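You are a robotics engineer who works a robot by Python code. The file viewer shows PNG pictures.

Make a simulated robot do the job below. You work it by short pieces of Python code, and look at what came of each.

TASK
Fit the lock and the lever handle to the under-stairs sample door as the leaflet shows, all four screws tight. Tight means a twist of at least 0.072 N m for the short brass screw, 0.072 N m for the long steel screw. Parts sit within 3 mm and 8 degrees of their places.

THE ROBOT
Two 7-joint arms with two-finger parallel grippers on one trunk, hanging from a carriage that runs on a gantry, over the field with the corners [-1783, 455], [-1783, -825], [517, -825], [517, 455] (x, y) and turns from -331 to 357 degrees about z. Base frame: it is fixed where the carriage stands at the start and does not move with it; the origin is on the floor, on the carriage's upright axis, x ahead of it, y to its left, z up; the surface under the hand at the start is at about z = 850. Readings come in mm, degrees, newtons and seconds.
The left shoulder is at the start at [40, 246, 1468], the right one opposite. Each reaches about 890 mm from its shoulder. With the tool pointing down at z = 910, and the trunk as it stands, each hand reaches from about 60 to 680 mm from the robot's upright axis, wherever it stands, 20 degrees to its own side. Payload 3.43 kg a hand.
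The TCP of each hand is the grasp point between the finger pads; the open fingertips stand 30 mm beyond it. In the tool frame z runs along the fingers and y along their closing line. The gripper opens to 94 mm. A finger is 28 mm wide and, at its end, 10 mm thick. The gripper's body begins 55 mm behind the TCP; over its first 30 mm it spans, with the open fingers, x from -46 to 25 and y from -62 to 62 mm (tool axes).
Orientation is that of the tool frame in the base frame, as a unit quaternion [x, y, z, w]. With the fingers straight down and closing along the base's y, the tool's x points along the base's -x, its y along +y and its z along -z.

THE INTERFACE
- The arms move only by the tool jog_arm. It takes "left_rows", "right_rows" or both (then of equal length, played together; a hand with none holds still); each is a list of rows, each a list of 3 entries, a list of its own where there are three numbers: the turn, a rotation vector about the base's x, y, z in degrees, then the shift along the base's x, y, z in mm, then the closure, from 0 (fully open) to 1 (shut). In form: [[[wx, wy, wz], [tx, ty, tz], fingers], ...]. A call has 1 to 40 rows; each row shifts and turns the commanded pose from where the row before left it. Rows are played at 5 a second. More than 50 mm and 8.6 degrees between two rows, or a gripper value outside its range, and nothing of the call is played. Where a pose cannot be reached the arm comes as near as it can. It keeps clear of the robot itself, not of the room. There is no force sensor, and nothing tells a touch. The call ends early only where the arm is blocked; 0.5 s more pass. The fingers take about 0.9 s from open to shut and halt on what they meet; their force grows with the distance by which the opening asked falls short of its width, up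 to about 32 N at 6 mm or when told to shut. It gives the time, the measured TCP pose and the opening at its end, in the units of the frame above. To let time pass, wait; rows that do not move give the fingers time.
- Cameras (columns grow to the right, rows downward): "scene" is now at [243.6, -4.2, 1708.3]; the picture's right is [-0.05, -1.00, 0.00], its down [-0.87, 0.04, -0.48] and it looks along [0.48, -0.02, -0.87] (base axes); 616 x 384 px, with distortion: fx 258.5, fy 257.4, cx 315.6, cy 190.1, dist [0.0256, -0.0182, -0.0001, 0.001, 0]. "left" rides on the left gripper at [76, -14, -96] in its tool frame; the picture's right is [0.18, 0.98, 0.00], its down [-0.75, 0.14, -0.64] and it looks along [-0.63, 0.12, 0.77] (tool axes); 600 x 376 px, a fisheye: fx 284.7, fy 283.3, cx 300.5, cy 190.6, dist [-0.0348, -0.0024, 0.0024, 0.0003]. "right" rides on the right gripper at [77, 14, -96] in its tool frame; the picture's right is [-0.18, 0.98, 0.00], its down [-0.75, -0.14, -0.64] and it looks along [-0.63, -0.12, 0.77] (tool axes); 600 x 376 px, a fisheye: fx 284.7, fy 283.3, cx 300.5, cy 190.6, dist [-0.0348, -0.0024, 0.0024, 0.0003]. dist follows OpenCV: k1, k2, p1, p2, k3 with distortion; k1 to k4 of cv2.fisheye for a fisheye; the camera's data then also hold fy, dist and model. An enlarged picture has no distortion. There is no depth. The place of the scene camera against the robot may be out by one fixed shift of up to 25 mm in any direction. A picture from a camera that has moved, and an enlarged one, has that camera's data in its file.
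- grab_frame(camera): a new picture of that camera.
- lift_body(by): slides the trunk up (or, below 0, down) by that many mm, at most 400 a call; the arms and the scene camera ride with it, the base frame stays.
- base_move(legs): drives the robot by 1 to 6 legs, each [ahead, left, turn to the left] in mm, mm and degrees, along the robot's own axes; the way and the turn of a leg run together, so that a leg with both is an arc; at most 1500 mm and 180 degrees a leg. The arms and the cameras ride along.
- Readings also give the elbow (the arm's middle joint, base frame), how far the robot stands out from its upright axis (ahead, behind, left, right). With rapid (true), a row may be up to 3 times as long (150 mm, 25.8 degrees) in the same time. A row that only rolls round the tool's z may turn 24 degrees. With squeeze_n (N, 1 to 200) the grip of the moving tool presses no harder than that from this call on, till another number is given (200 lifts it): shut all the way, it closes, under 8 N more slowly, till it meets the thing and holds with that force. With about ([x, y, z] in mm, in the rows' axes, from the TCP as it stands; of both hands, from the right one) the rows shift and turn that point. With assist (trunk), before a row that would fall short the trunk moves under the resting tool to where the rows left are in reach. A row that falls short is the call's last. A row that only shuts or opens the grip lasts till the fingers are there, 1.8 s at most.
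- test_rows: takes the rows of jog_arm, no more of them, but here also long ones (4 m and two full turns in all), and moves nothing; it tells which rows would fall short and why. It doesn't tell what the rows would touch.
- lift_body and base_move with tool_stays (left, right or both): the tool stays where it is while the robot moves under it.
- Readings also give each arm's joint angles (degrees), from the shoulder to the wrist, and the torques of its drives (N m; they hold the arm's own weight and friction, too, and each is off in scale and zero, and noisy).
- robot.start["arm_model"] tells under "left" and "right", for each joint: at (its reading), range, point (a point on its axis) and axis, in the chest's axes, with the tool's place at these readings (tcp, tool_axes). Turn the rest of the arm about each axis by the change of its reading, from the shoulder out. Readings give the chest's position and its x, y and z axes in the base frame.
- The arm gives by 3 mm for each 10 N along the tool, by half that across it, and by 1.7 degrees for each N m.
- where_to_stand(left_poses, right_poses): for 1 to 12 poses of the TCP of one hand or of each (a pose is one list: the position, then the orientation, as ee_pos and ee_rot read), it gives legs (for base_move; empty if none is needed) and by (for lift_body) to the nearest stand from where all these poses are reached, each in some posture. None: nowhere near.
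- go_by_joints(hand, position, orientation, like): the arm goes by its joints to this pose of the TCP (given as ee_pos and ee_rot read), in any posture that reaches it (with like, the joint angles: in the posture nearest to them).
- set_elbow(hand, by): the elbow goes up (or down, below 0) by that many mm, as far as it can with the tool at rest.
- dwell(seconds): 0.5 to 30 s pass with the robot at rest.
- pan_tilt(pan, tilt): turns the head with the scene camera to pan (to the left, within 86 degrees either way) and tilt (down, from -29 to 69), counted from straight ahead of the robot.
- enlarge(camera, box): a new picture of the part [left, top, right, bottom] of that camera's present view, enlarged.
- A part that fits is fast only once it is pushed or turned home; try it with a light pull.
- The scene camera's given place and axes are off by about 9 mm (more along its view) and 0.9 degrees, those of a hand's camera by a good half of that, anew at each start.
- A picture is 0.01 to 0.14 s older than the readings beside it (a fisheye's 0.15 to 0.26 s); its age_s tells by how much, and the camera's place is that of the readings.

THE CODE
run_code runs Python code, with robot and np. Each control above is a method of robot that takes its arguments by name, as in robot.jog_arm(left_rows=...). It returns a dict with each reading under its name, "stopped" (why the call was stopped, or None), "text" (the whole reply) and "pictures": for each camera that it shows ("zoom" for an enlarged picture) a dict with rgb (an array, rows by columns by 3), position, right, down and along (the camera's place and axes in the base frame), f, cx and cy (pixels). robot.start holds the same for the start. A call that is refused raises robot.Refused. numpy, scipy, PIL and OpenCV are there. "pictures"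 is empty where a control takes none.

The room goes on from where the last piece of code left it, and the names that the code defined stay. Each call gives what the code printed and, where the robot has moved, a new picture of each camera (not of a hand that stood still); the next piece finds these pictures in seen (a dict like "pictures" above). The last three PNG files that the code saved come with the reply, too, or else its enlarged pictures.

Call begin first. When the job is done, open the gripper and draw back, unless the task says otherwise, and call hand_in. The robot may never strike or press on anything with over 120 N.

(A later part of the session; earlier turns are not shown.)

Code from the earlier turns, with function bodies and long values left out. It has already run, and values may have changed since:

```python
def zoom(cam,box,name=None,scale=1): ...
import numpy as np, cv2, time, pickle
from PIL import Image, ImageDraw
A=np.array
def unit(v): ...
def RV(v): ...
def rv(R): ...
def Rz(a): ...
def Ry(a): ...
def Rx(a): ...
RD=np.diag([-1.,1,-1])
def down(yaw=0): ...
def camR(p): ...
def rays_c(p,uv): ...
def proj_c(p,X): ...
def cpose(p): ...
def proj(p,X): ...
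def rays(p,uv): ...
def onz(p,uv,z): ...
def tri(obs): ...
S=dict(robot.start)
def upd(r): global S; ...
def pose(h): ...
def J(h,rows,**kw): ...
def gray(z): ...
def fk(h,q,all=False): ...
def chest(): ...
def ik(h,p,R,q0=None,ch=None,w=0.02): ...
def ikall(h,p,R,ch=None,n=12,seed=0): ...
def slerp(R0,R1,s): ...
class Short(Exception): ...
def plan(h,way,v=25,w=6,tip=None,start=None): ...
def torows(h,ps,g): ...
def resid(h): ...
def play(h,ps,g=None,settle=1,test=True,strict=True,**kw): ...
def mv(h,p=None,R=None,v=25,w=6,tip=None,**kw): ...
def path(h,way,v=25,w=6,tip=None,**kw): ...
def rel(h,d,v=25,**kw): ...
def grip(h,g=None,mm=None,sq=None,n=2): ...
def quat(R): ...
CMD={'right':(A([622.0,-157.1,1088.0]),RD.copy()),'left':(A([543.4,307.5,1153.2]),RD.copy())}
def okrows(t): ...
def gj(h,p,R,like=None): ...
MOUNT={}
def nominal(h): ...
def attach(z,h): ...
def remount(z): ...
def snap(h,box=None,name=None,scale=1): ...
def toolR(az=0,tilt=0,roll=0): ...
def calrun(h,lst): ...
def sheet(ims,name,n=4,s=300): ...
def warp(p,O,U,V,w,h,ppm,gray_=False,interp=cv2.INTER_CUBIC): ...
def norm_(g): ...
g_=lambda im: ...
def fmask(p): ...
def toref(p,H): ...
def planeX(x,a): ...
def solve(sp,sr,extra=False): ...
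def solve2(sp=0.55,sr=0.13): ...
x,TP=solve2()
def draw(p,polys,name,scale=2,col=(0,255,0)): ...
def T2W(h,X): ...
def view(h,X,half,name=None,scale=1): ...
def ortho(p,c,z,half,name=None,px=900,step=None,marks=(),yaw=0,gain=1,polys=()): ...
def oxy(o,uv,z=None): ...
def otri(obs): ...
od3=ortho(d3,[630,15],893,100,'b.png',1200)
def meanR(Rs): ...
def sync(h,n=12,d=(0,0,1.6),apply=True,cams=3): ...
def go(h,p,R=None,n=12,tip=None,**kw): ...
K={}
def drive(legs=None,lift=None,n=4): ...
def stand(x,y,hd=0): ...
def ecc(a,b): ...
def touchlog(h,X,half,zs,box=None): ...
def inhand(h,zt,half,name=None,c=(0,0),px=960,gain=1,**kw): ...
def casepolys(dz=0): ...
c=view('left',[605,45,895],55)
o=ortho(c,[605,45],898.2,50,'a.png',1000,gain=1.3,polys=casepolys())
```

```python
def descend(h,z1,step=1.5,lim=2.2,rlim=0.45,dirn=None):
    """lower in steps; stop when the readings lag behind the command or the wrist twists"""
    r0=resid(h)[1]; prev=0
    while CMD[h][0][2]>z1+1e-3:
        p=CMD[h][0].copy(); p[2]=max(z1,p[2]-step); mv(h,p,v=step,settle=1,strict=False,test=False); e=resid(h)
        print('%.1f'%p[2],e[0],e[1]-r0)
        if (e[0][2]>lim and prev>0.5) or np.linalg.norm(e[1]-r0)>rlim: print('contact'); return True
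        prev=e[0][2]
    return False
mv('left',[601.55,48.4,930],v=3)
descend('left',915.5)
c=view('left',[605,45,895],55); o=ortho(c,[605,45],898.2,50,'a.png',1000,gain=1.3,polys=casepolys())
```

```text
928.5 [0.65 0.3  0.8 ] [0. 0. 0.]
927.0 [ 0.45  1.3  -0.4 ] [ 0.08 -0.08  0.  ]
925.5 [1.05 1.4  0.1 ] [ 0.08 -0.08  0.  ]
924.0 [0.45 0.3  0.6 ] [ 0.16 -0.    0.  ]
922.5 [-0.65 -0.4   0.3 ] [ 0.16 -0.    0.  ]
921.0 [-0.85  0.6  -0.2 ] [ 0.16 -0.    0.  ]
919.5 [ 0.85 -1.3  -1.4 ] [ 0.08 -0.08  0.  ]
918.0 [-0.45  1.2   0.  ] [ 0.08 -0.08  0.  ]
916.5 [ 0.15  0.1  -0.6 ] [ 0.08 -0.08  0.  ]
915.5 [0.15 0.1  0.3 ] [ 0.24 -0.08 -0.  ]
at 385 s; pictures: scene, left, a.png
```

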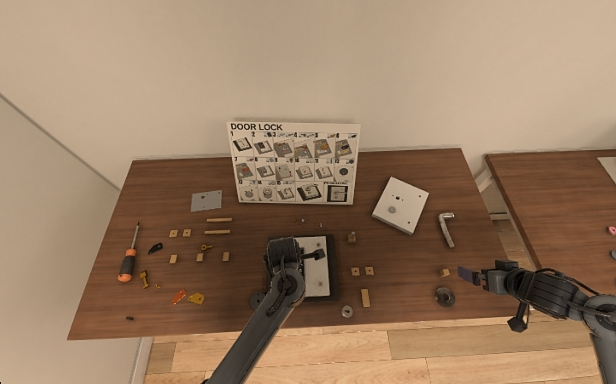

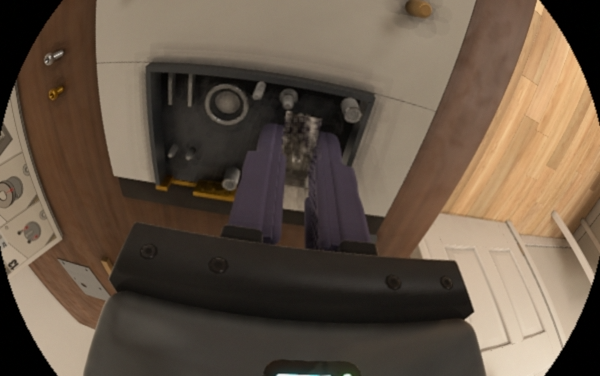

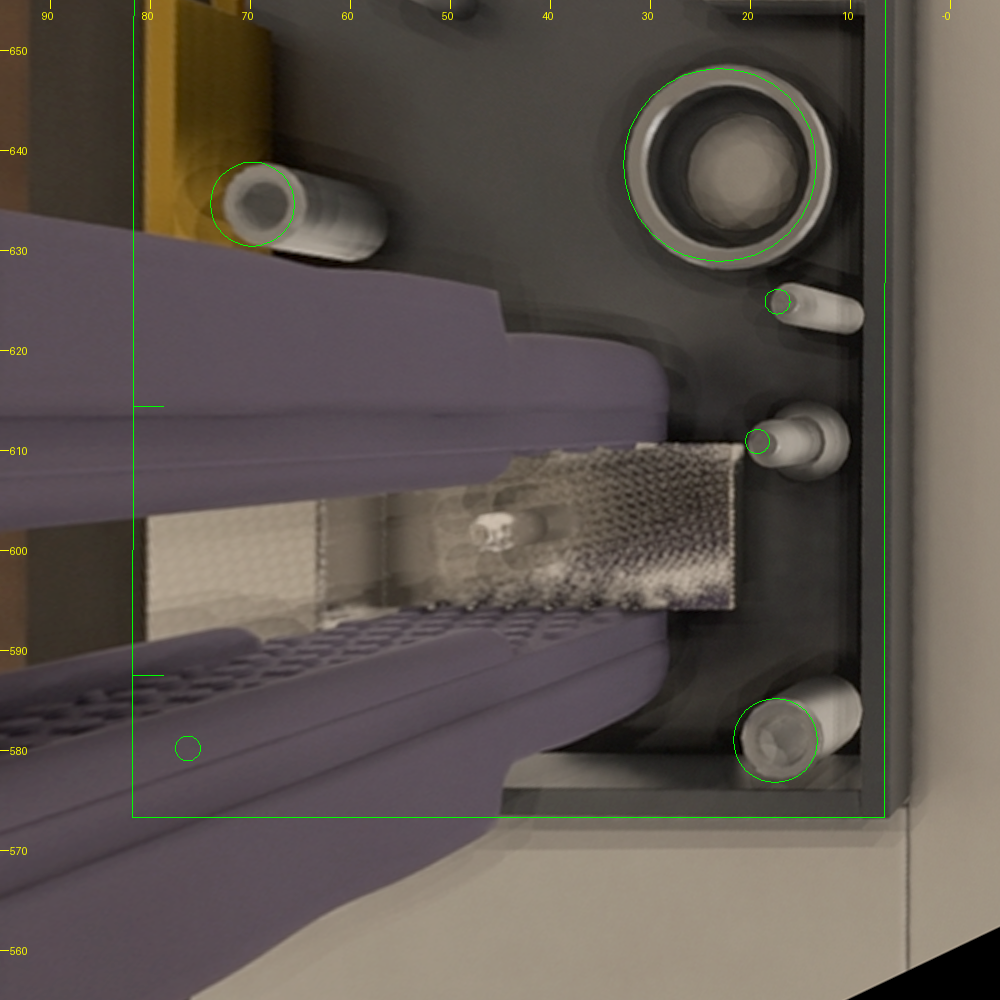

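```python
rel('left',[0,0,-1.2],v=1.2,strict=False); print(resid('left'))
print(grip('left',mm=22,n=3)); rel('left',[0,0,20],v=4); grip('left',0)
KV=[]
for yaw,p in ((90,[622,75,945]),(0,[645,50,945]),(-90,[625,15,945])):
    mv('left',p,down(yaw)); print(sync('left',16),S['left_joint angles'])
    c=view('left',[627,44,895],72); KV.append(ortho(c,[627,44],898.2,60,'v%d.png'%len(KV),960,gain=1.3,polys=casepolys()))
```

```text
(array([0.25, 0.1 , 1.5 ]), array([0.08, 0.08, 0.16]))
22.0
(array([-0.74,  0.13, -0.02]), array([ 0.08, -0.02,  0.41])) [6.9, 1.0, -33.5, 89.5, 43.8, -96.6, 80.2]
(array([ 0.37, -0.63,  0.07]), array([-0.06, -0.23, -0.12])) [7.6, -3.2, -24.3, 86.6, 2.8, -94.6, 21.8]
(array([-0.55,  0.02,  0.41]), array([0.23, 0.07, 0.16])) [8.1, -6.1, -20.0, 84.3, -36.7, -95.3, -32.4]
at 424 s; pictures: scene, left, v0.png, v1.png, v2.png
```

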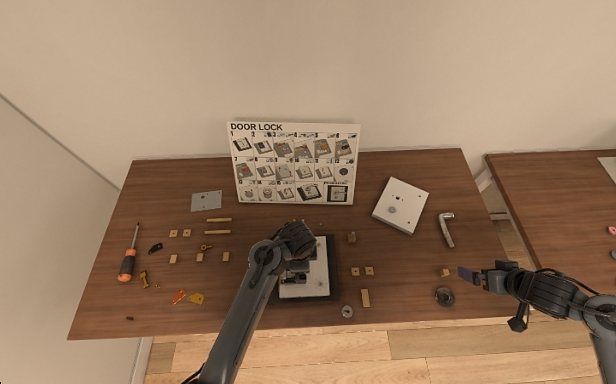

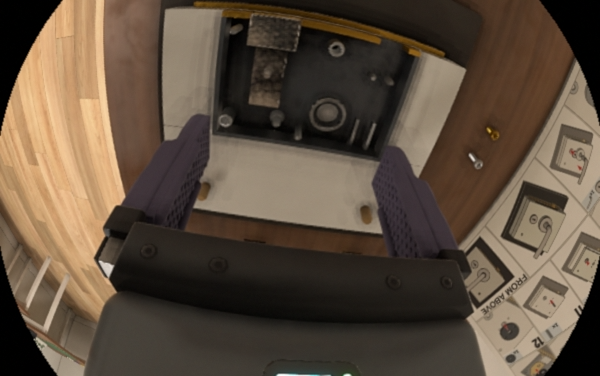

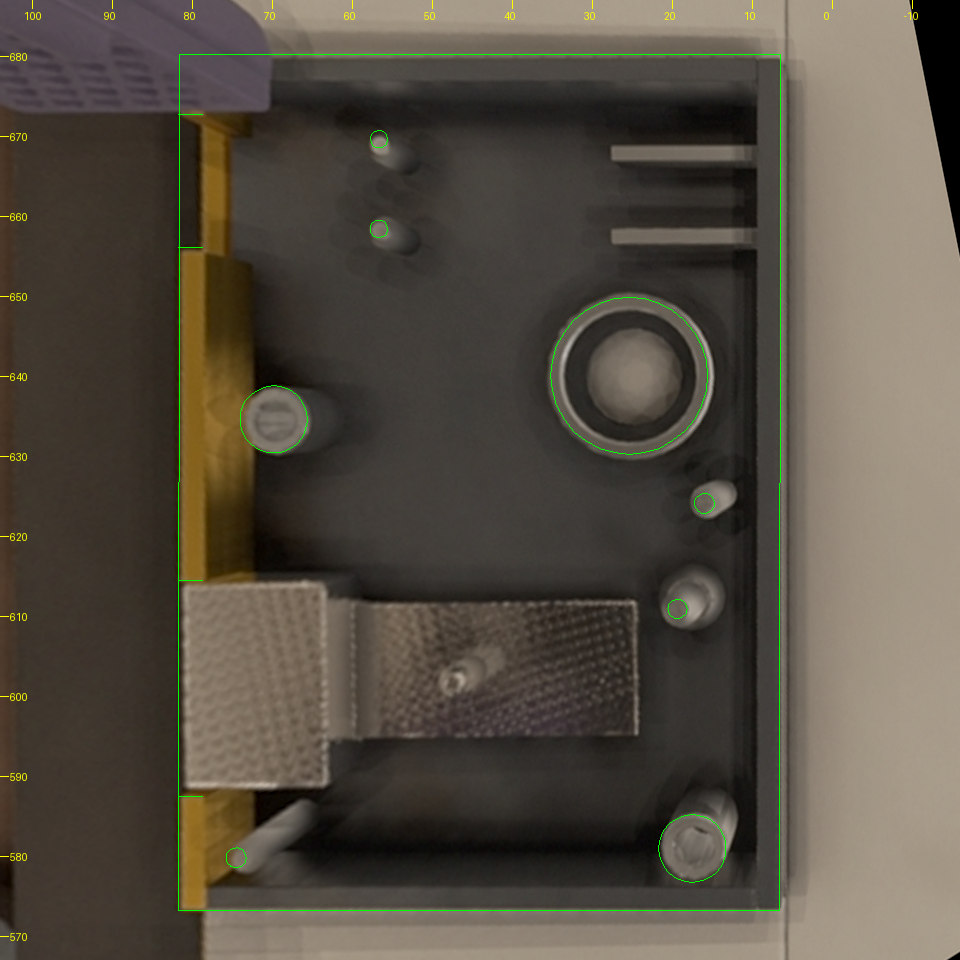

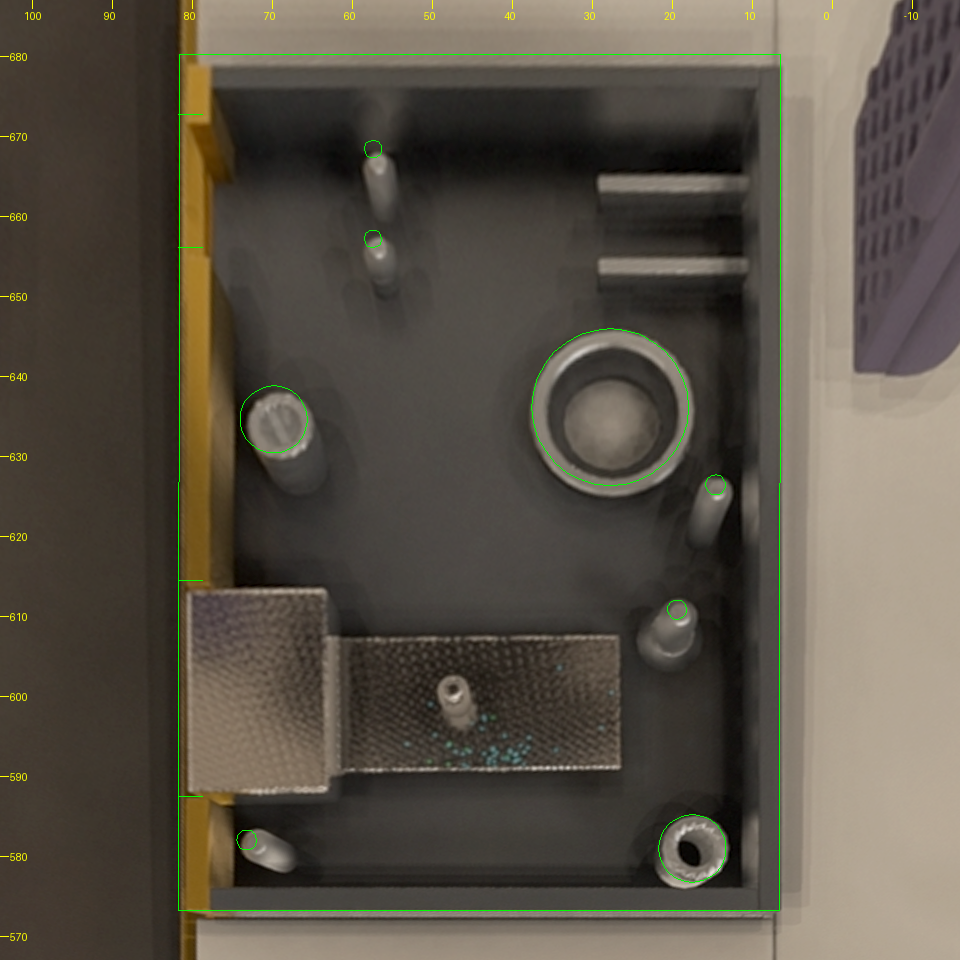

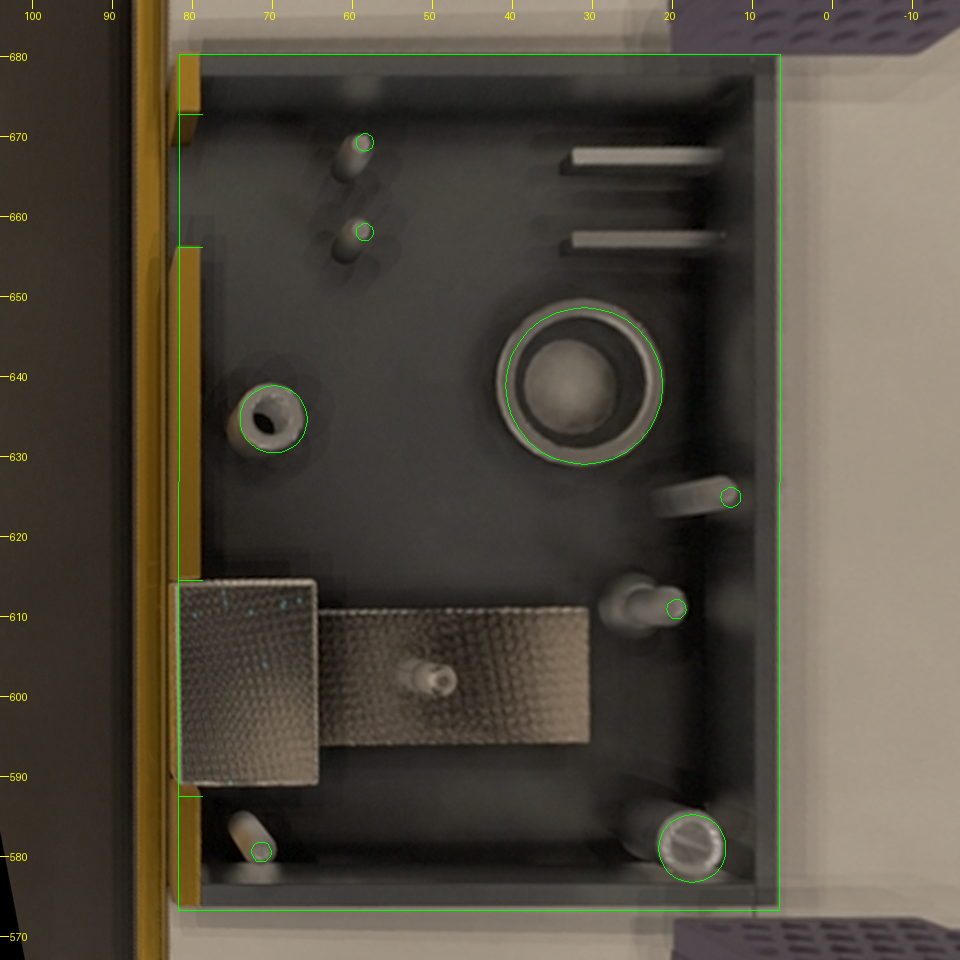

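```python
mv('left',[660,60,985],down(0))
mv('left',[760,0,1060],toolR(0,45,0),settle=2)
xcal=x.copy()
def leaf(h,u0,v0,u1,v1,name,s=10):
    a=planeX(xcal,A([[u0,v0],[u1,v0],[u0,v1],[u1,v1]],float)/2); c=a.mean(0); Uu=a[1]-a[0]; Vv=a[2]-a[0]; w,hh=np.linalg.norm(Uu),np.linalg.norm(Vv)
    p=view(h,c,max(w,hh)*0.56); im,_=warp(p,a[0],Uu/w,Vv/hh,w,hh,s); Image.fromarray(im).save(name); return im
leaf('left',1150,210,1430,500,'a.png',14)
leaf('left',880,210,1160,500,'b.png',14)
leaf('left',1320,890,1660,1200,'c.png',12);
```

```text
at 429 s; pictures: scene, left, a.png, b.png, c.png
```

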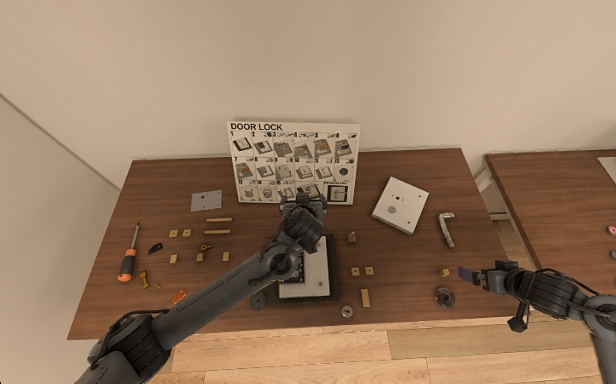

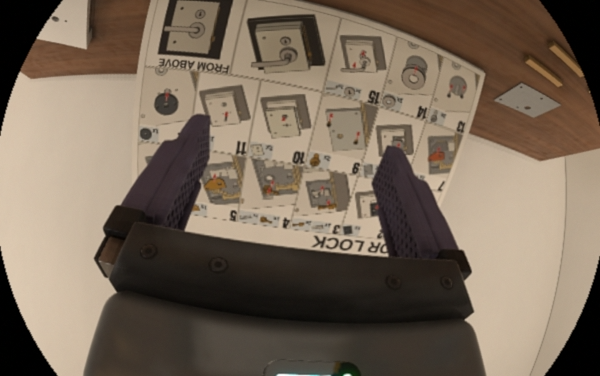

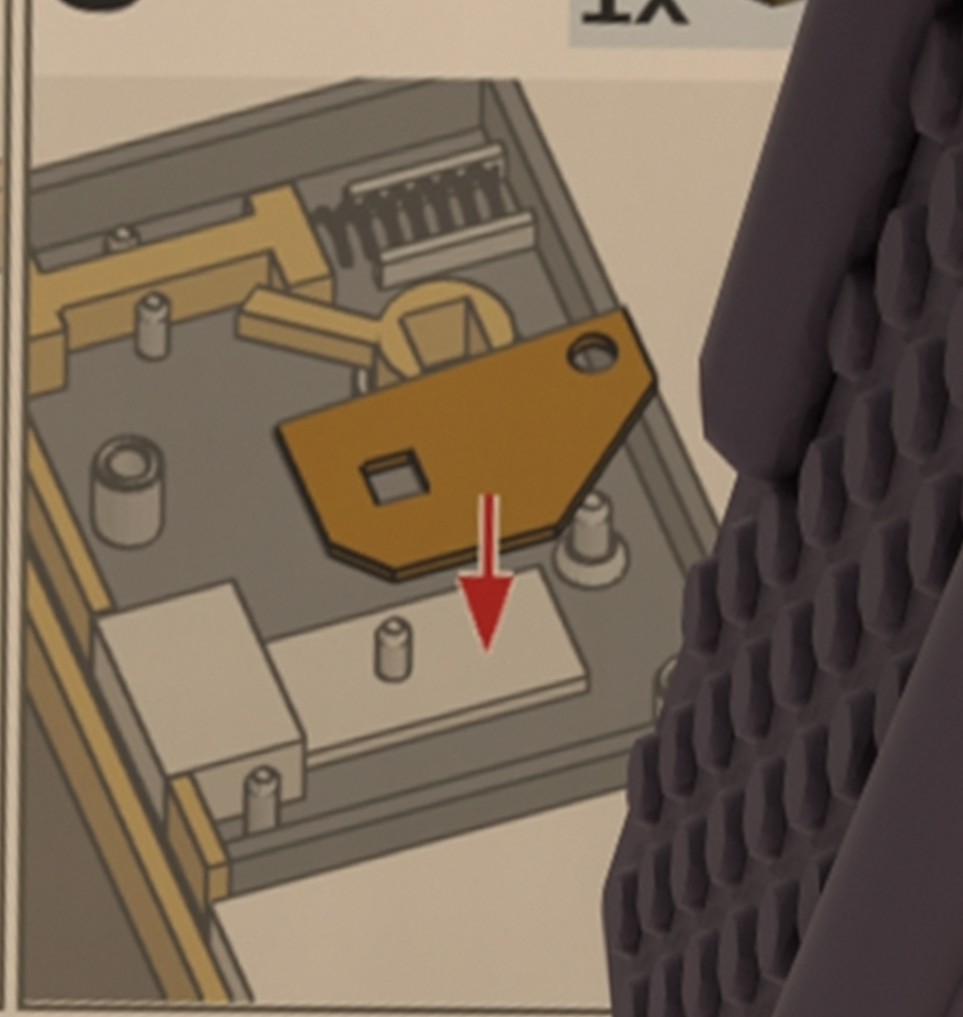

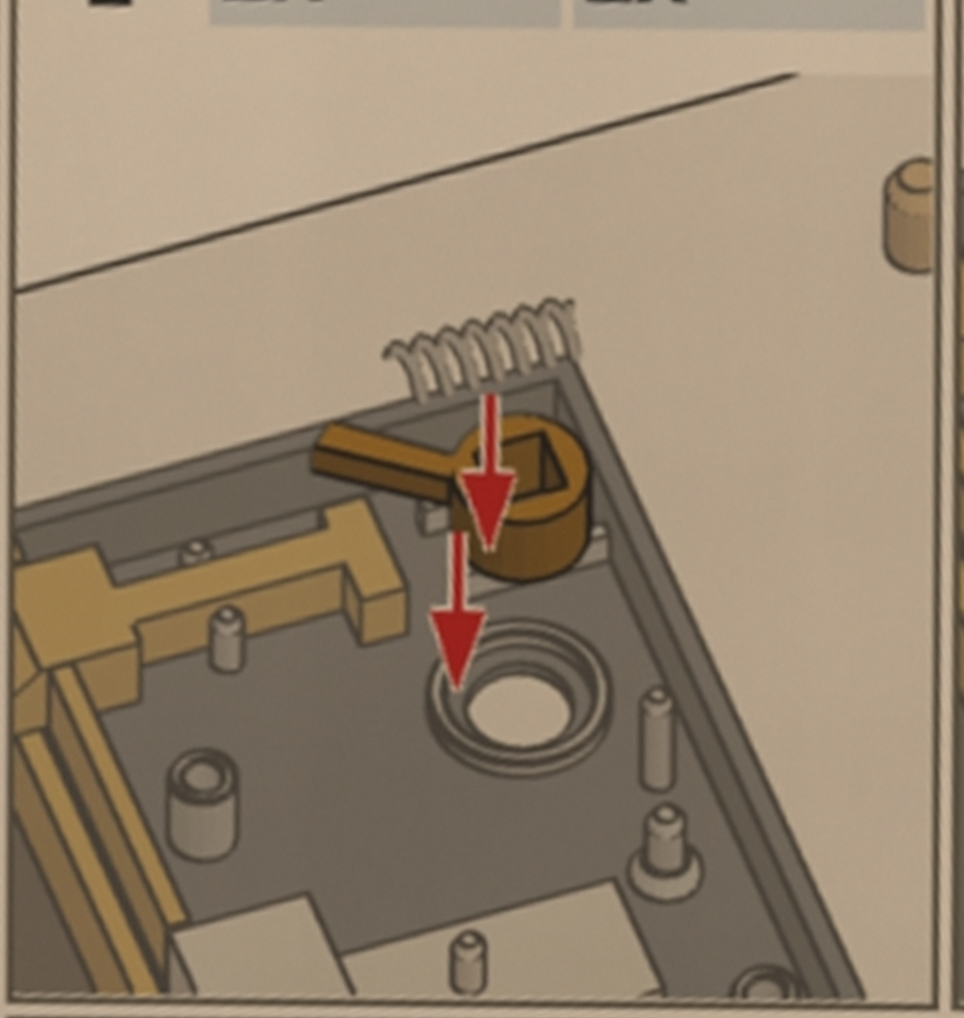

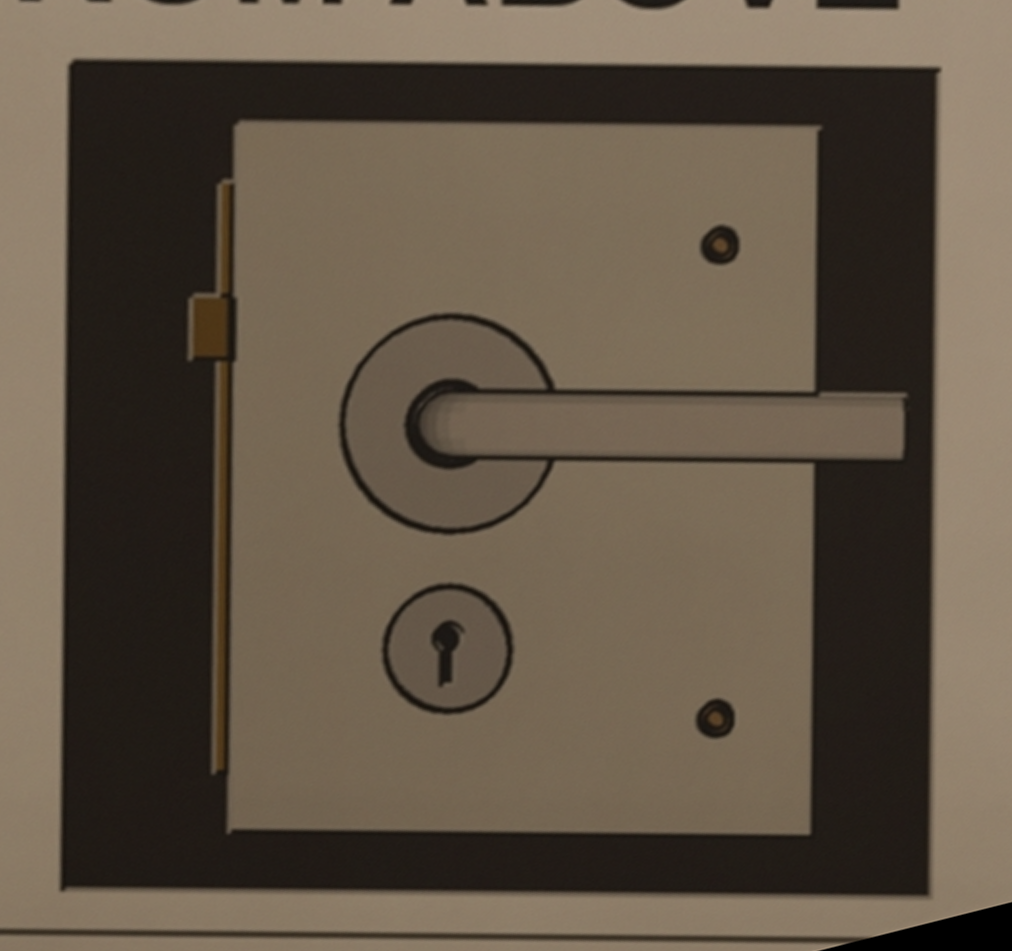

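```python
mv('left',[680,100,1000],toolR(0,10,0))
mv('left',[620,400,950],down(15))
grip('left',mm=40)
print(go('left',[620,513,915],down(28.6)),S['left_joint angles'])
c=view('left',[618,512,858],45); o=ortho(c,[618,512],861,36,'a.png',1008)
```

```text
(array([ 0.84,  0.53, -0.38]), array([ 0.13, -0.07, -0.06])) [11.1, 8.8, 36.8, 74.3, -5.4, -88.2, -3.5]
at 445 s; pictures: scene, left, a.png
```

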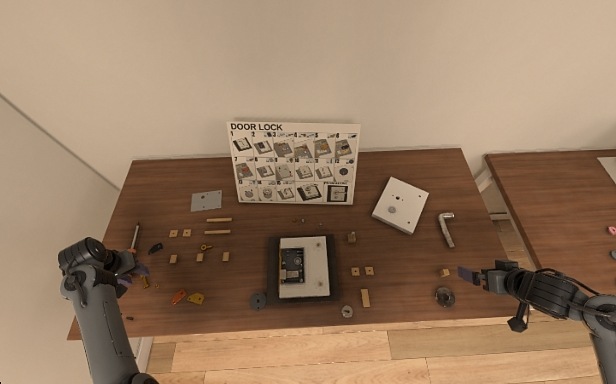

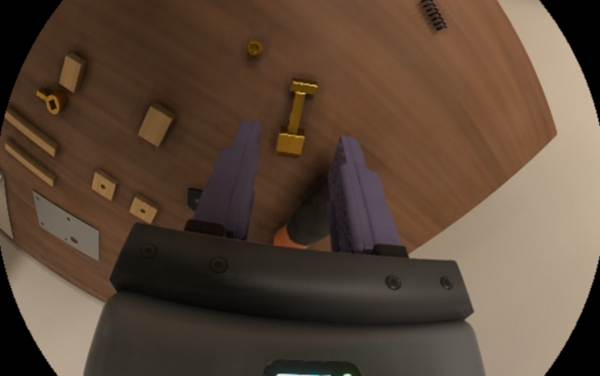

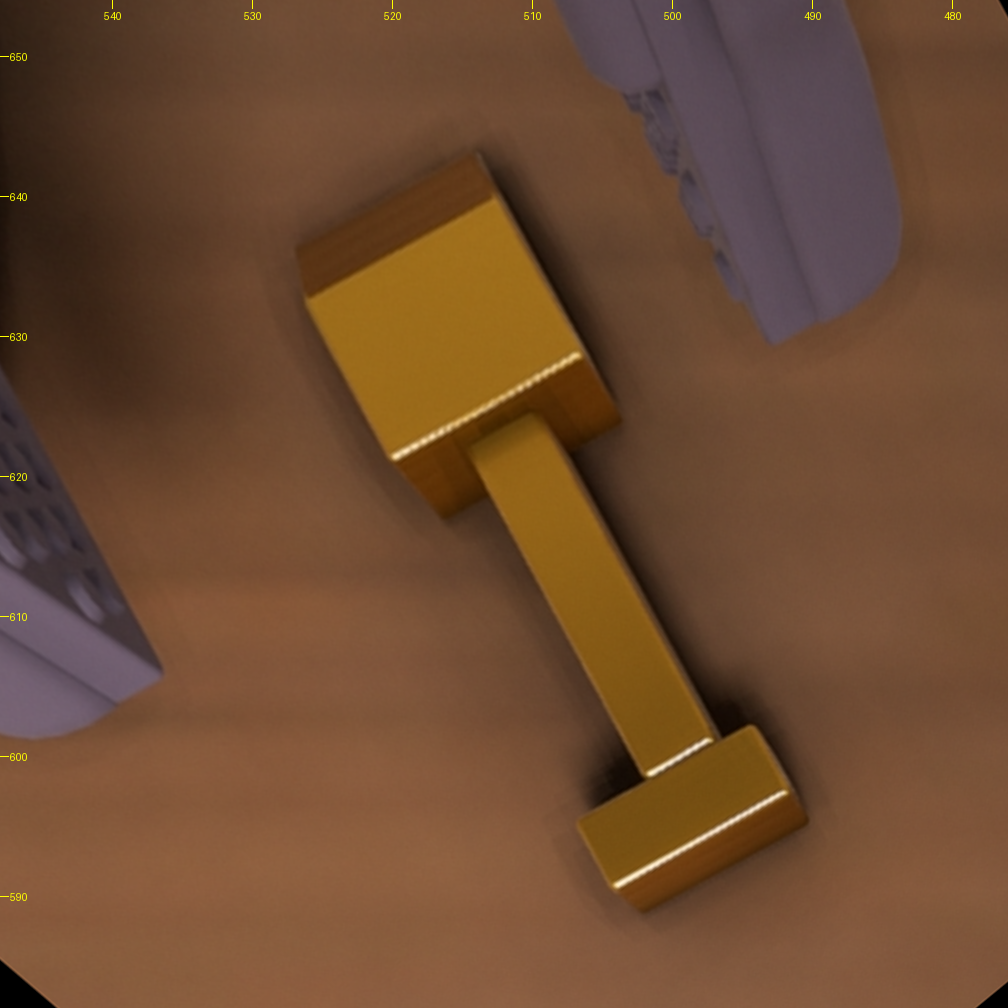

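```python
grip('left',mm=23)
mv('left',[625.3,513.5,895],down(27.9),v=8); mv('left',[625.3,513.5,882],v=4)
print(grip('left',1,n=3),resid('left'))
rel('left',[0,0,10],v=4); rel('left',[0,0,45],v=12)
mv('left',[590,260,935],down(30)); print(go('left',[590,260,895],down(30),n=8,v=10))
mv('left',[590,260,881.8],v=2.5); print(resid('left'),grip('left',mm=24,n=3))
rel('left',[0,0,20],v=5)
ax=Rz(30)@[1,0,0]
print(go('left',A([590,260,900])+ax*25,down(30),n=10))
c=view('left',[595,262,858],45); o=ortho(c,[595,262],861,36,'a.png',1008)
```

```text
14.8 (array([ 0.5,  1. , -0.3]), array([ 0.17, -0.19,  0.12]))
(array([ 0.9 ,  0.55, -0.54]), array([ 0.1 , -0.13, -0.34]))
(array([-0.3, -0.9,  0.6]), array([0.16, 0.28, 0.13])) 23.9
(array([ 0.01, -0.69,  0.63]), array([0.15, 0.29, 0.14]))
at 472 s; pictures: scene, left, a.png
```

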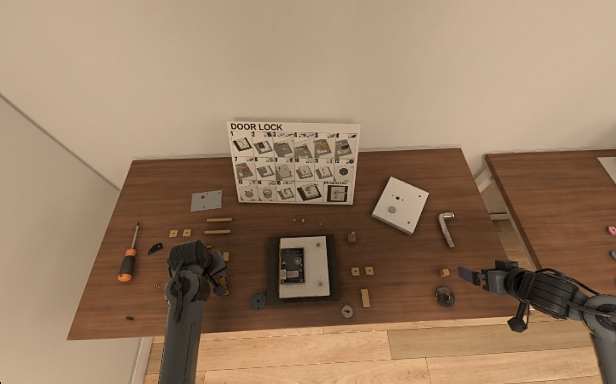

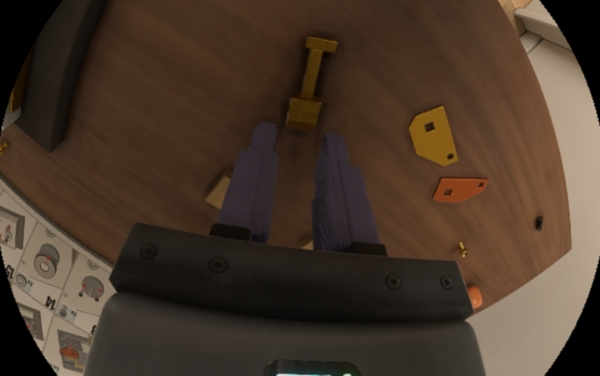

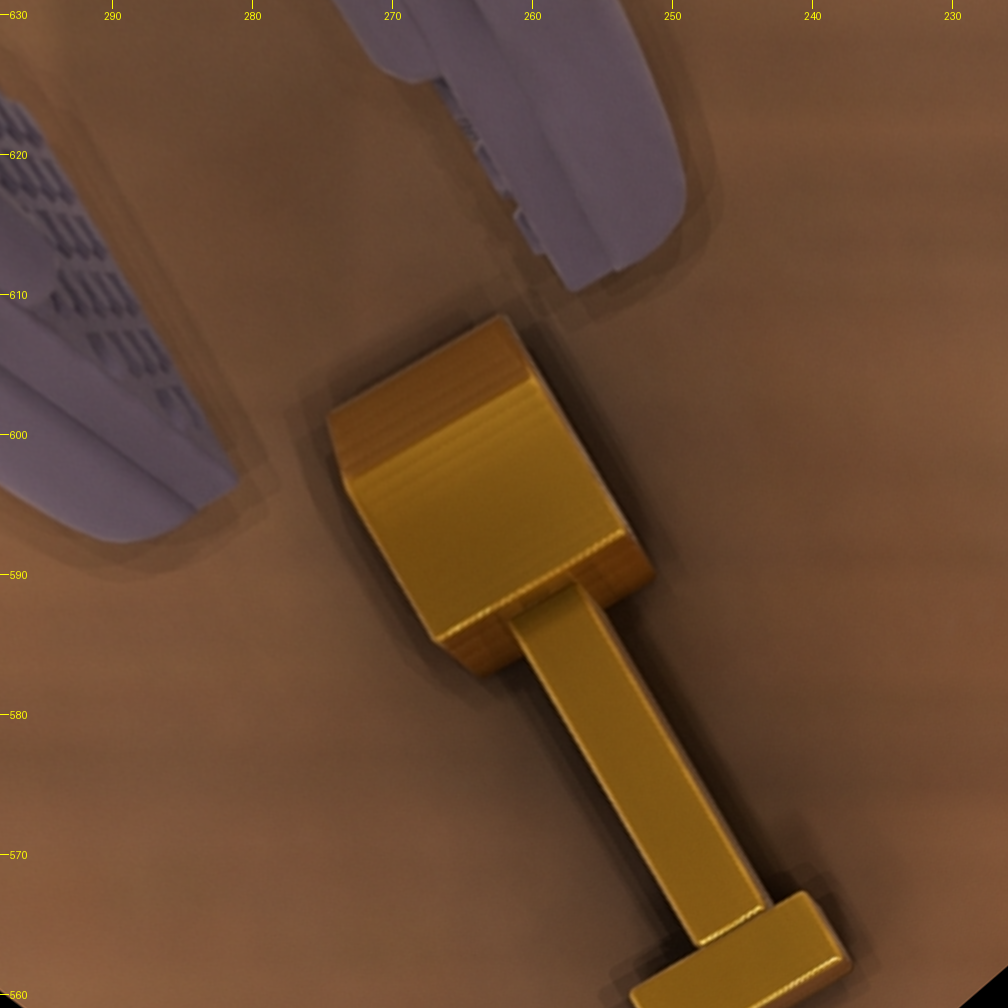

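```python
mv('left',[613.1,274.05,890],down(30.2),v=5); mv('left',[613.1,274.05,880.5],v=3)
print(grip('left',1,n=3),resid('left'))
rel('left',[0,0,10],v=3); rel('left',[0,0,45],v=10,settle=2); print(S['left_opening'])
oh=inhand('left',19,32,'a.png',(-35,0),gain=1.2)
```

```text
14.9 (array([-0.3 ,  1.35,  0.7 ]), array([-0.33, -0.09, -0.18]))
14.9
at 478 s; pictures: scene, left, a.png
```

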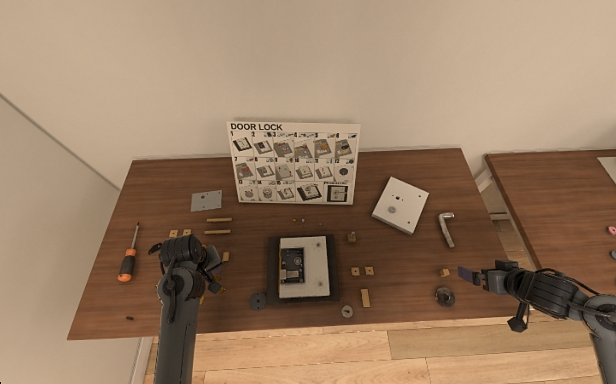

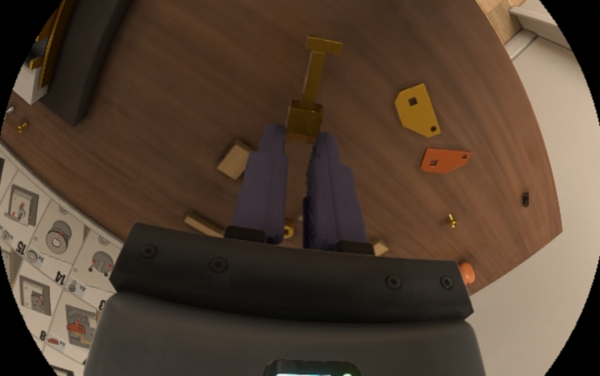

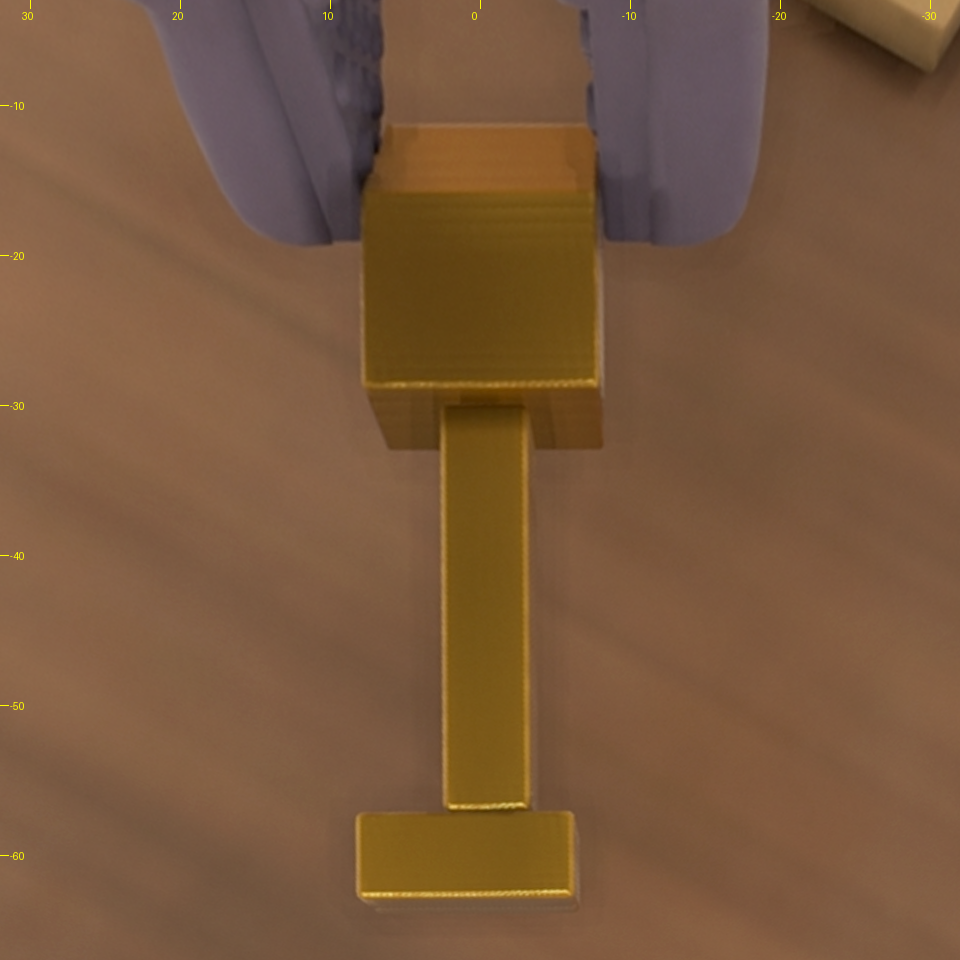

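```python
mv('left',[630,200,960],down(55))
mv('left',[664.4,98.2,955],down(90))
print(go('left',[664.4,98.2,931],down(90),v=8),S['left_joint angles'])
c=view('left',[655,55,895],50); o=ortho(c,[655,55],898,40,'a.png',1000,gain=1.3,polys=casepolys())
```

```text
(array([-0.21,  0.57, -0.19]), array([ 0.04, -0.12,  0.3 ])) [9.8, -2.9, -23.8, 81.8, 35.2, -92.2, 78.8]
at 490 s; pictures: scene, left, a.png
```

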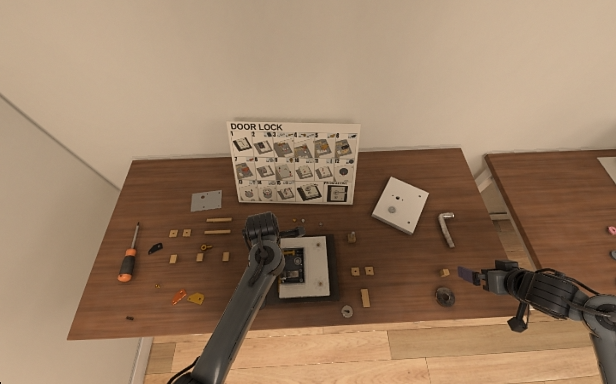

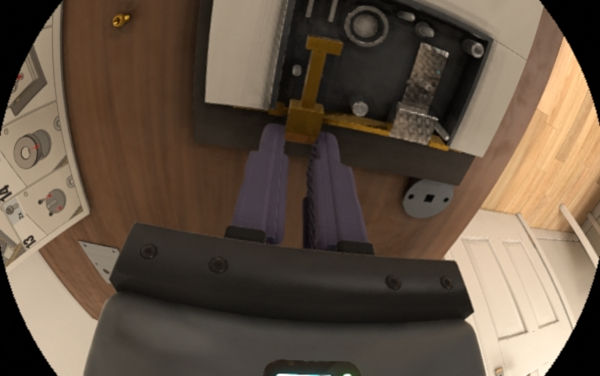

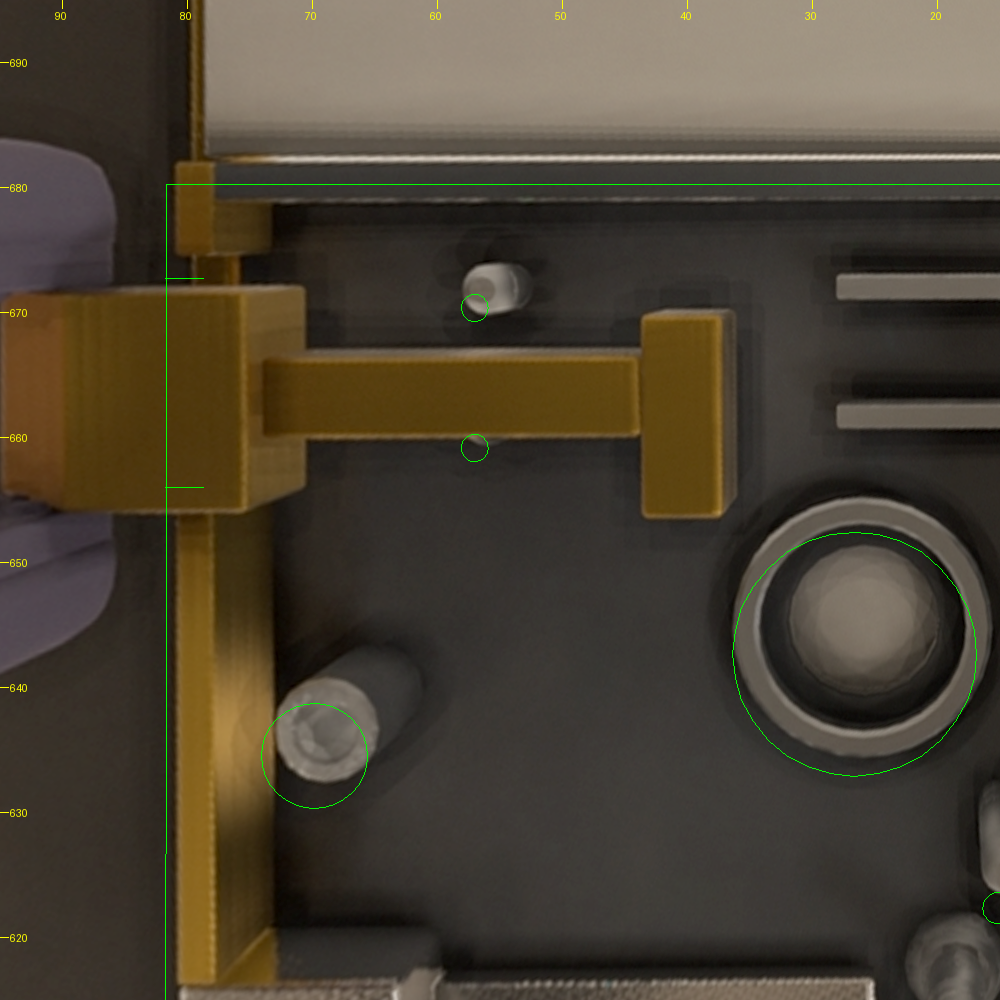

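```python
print(oxy(od3,(202,89),891),oxy(od3,(1075,1162),891),oxy(od3,(198,1159),891),oxy(od3,(657,92),891))
c=snap('left',[160,0,520,200]); 
dp=[[(682.3,82.8),(682.3,6.6),(573.4,6.6),(573.4,82.9),(682.3,82.8)]]
o=ortho(c,[630,45],890.5,100,'a.png',1200,gain=1.3,polys=dp)
print(sync('left',16,apply=False))
```

```text
[717.85  82.28 891.  ] [536.74 -65.08 891.  ] [537.24  82.95 891.  ] [717.35   5.47 891.  ]
(array([-0.32, -0.28,  0.12]), array([ 0.04, -0.14, -0.26]))
at 499 s; pictures: scene, a.png
```

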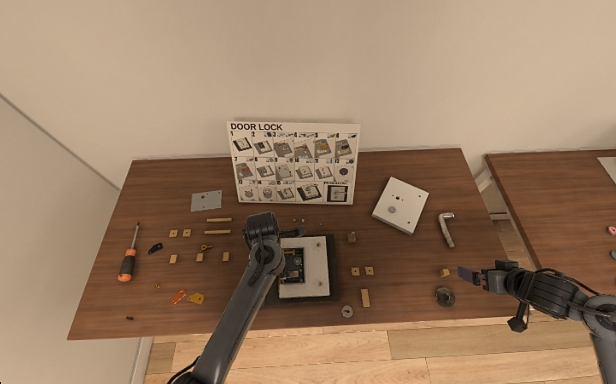

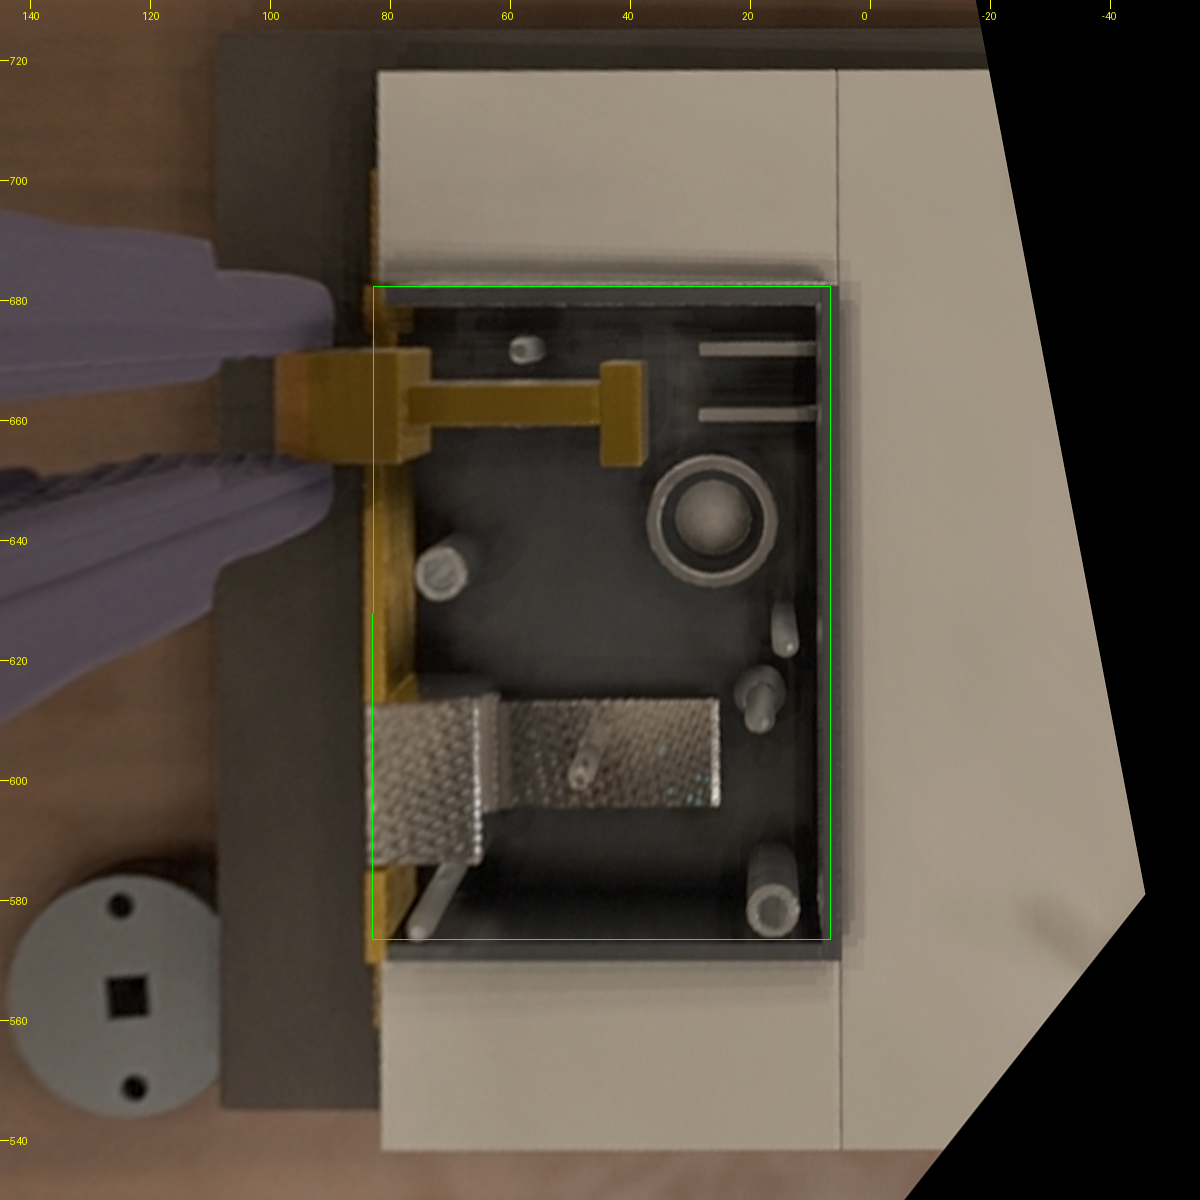

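```python
mv('left',[666.1,97.6,931.5],v=3); mv('left',[666.1,97.6,929],v=2,settle=2)
c=view('left',[660,60,895],40); o=ortho(c,[660,60],898,32,'a.png',960,gain=1.3,polys=casepolys())
```

```text
at 500 s; pictures: scene, a.png
```

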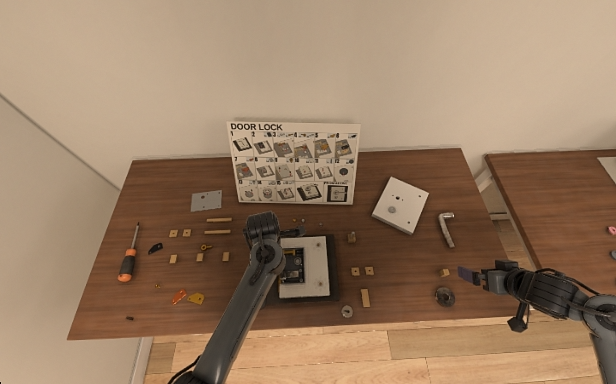

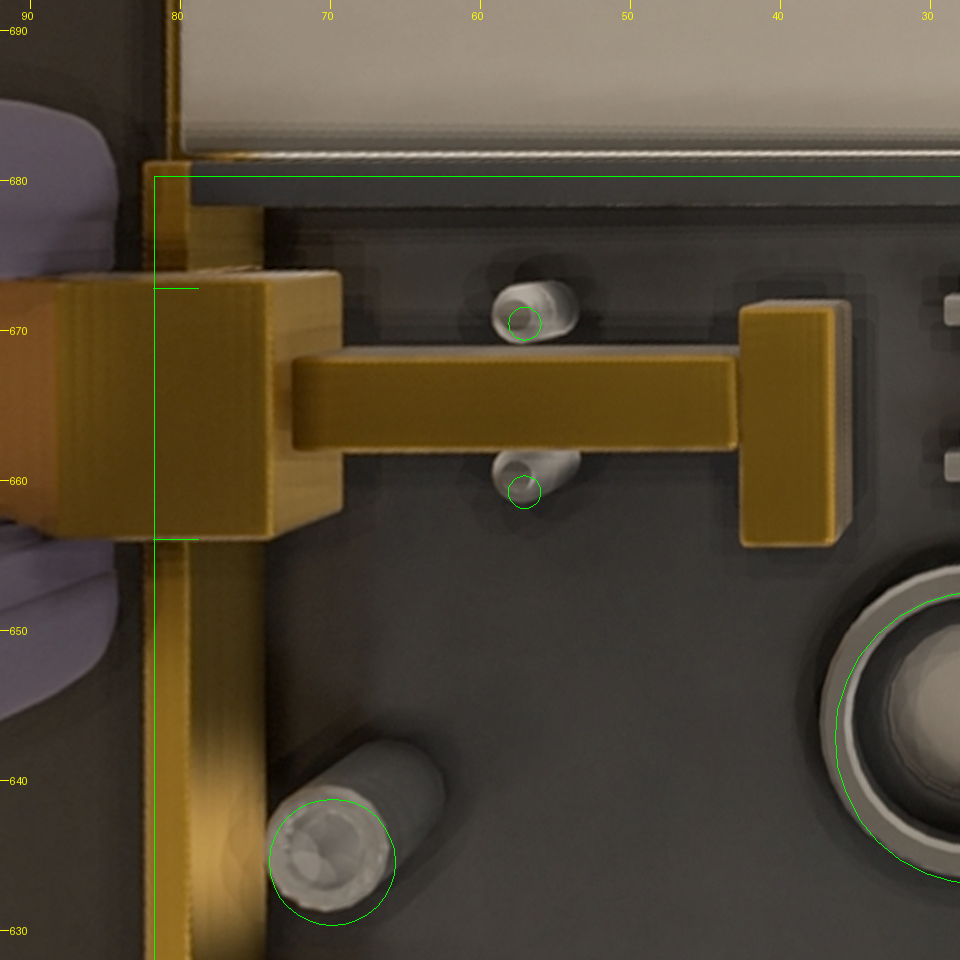

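```python
class Ref:
    """a patch of the still scene on the plane z, as a reference for the hand's true displacement"""
    def __init__(s,h,X,half,mask=None,px=300,pic=None):
        s.h=h; s.X=A(X,float); s.half=half; s.px=px
        s.o=s.grab(pic); s.g=s.prep(s.o['raw']); s.mask=mask
    def prep(s,im):
        g=cv2.GaussianBlur(g_(im).astype(np.float32),(0,0),1.2); g=np.log(g+15); return g-cv2.GaussianBlur(g,(0,0),12)
    def grab(s,pic=None):
        c=pic or view(s.h,s.X,s.half*1.5); return ortho(c,s.X,s.X[2],s.half,None,s.px)
    def err(s,pic=None):
        """true - commanded position of the hand (xy), relative to the reference picture"""
        o=s.grab(pic); g=s.prep(o['raw']); m=int(s.px*0.14); t=s.g[m:-m,m:-m]
        r=cv2.matchTemplate(g,t,cv2.TM_CCOEFF_NORMED); _,cc,_,(u,v)=cv2.minMaxLoc(r)
        def sub(a,b,c): return 0.5*(a-c)/(a-2*b+c)
        du=sub(*r[v,u-1:u+2]) if 0<u<r.shape[1]-1 else 0; dv=sub(*r[v-1:v+2,u]) if 0<v<r.shape[0]-1 else 0
        s.last=o; s.cc=cc
        return A([v+dv-m,u+du-m,0])/o['ppm']
def servo(ref,p,tol=0.25,n=6,up=2.0,R=None,tip=None,verbose=True,cc=0.6):
    """bring the hand's true xy (in the reference picture's frame) to p, coming down by up each time"""
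    h=ref.h; p=A(p,float); e=ref.err(); t0=np.zeros(3) if tip is None else A(tip,float)
    cur=lambda: CMD[h][0]+CMD[h][1]@t0
    for i in range(n):
        d=p-(cur()+e)
        if verbose: print('off',d,'cc %.2f'%ref.cc)
        if ref.cc<cc: raise Exception('poor match')
        if np.linalg.norm(d[:2])<tol and abs(d[2])<0.01: break
        q=cur()+d*[1 if i<2 else .7,1 if i<2 else .7,1]
        play(h,plan(h,[(q+[0,0,up],R),(q,R)],v=2.5,tip=tip),settle=2,test=False); e=ref.err()
    else:
        if verbose: print('end',p-(cur()+e))
    return e
ref=Ref('left',[637,68,898],10)
e=servo(ref,[665.45,98.6,929])
c=view('left',[660,60,895],40); o=ortho(c,[660,60],898,32,'a.png',960,gain=1.3)
```

```text
off [-0.65  1.    0.  ] cc 1.00
off [ 0.51 -0.33  0.  ] cc 0.97
off [-0.27 -0.23  0.  ] cc 0.97
off [0.61 0.69 0.  ] cc 0.97
off [-0.21  0.3   0.  ] cc 0.98
off [-0.24  0.01  0.  ] cc 0.98
at 505 s; pictures: scene, a.png
```

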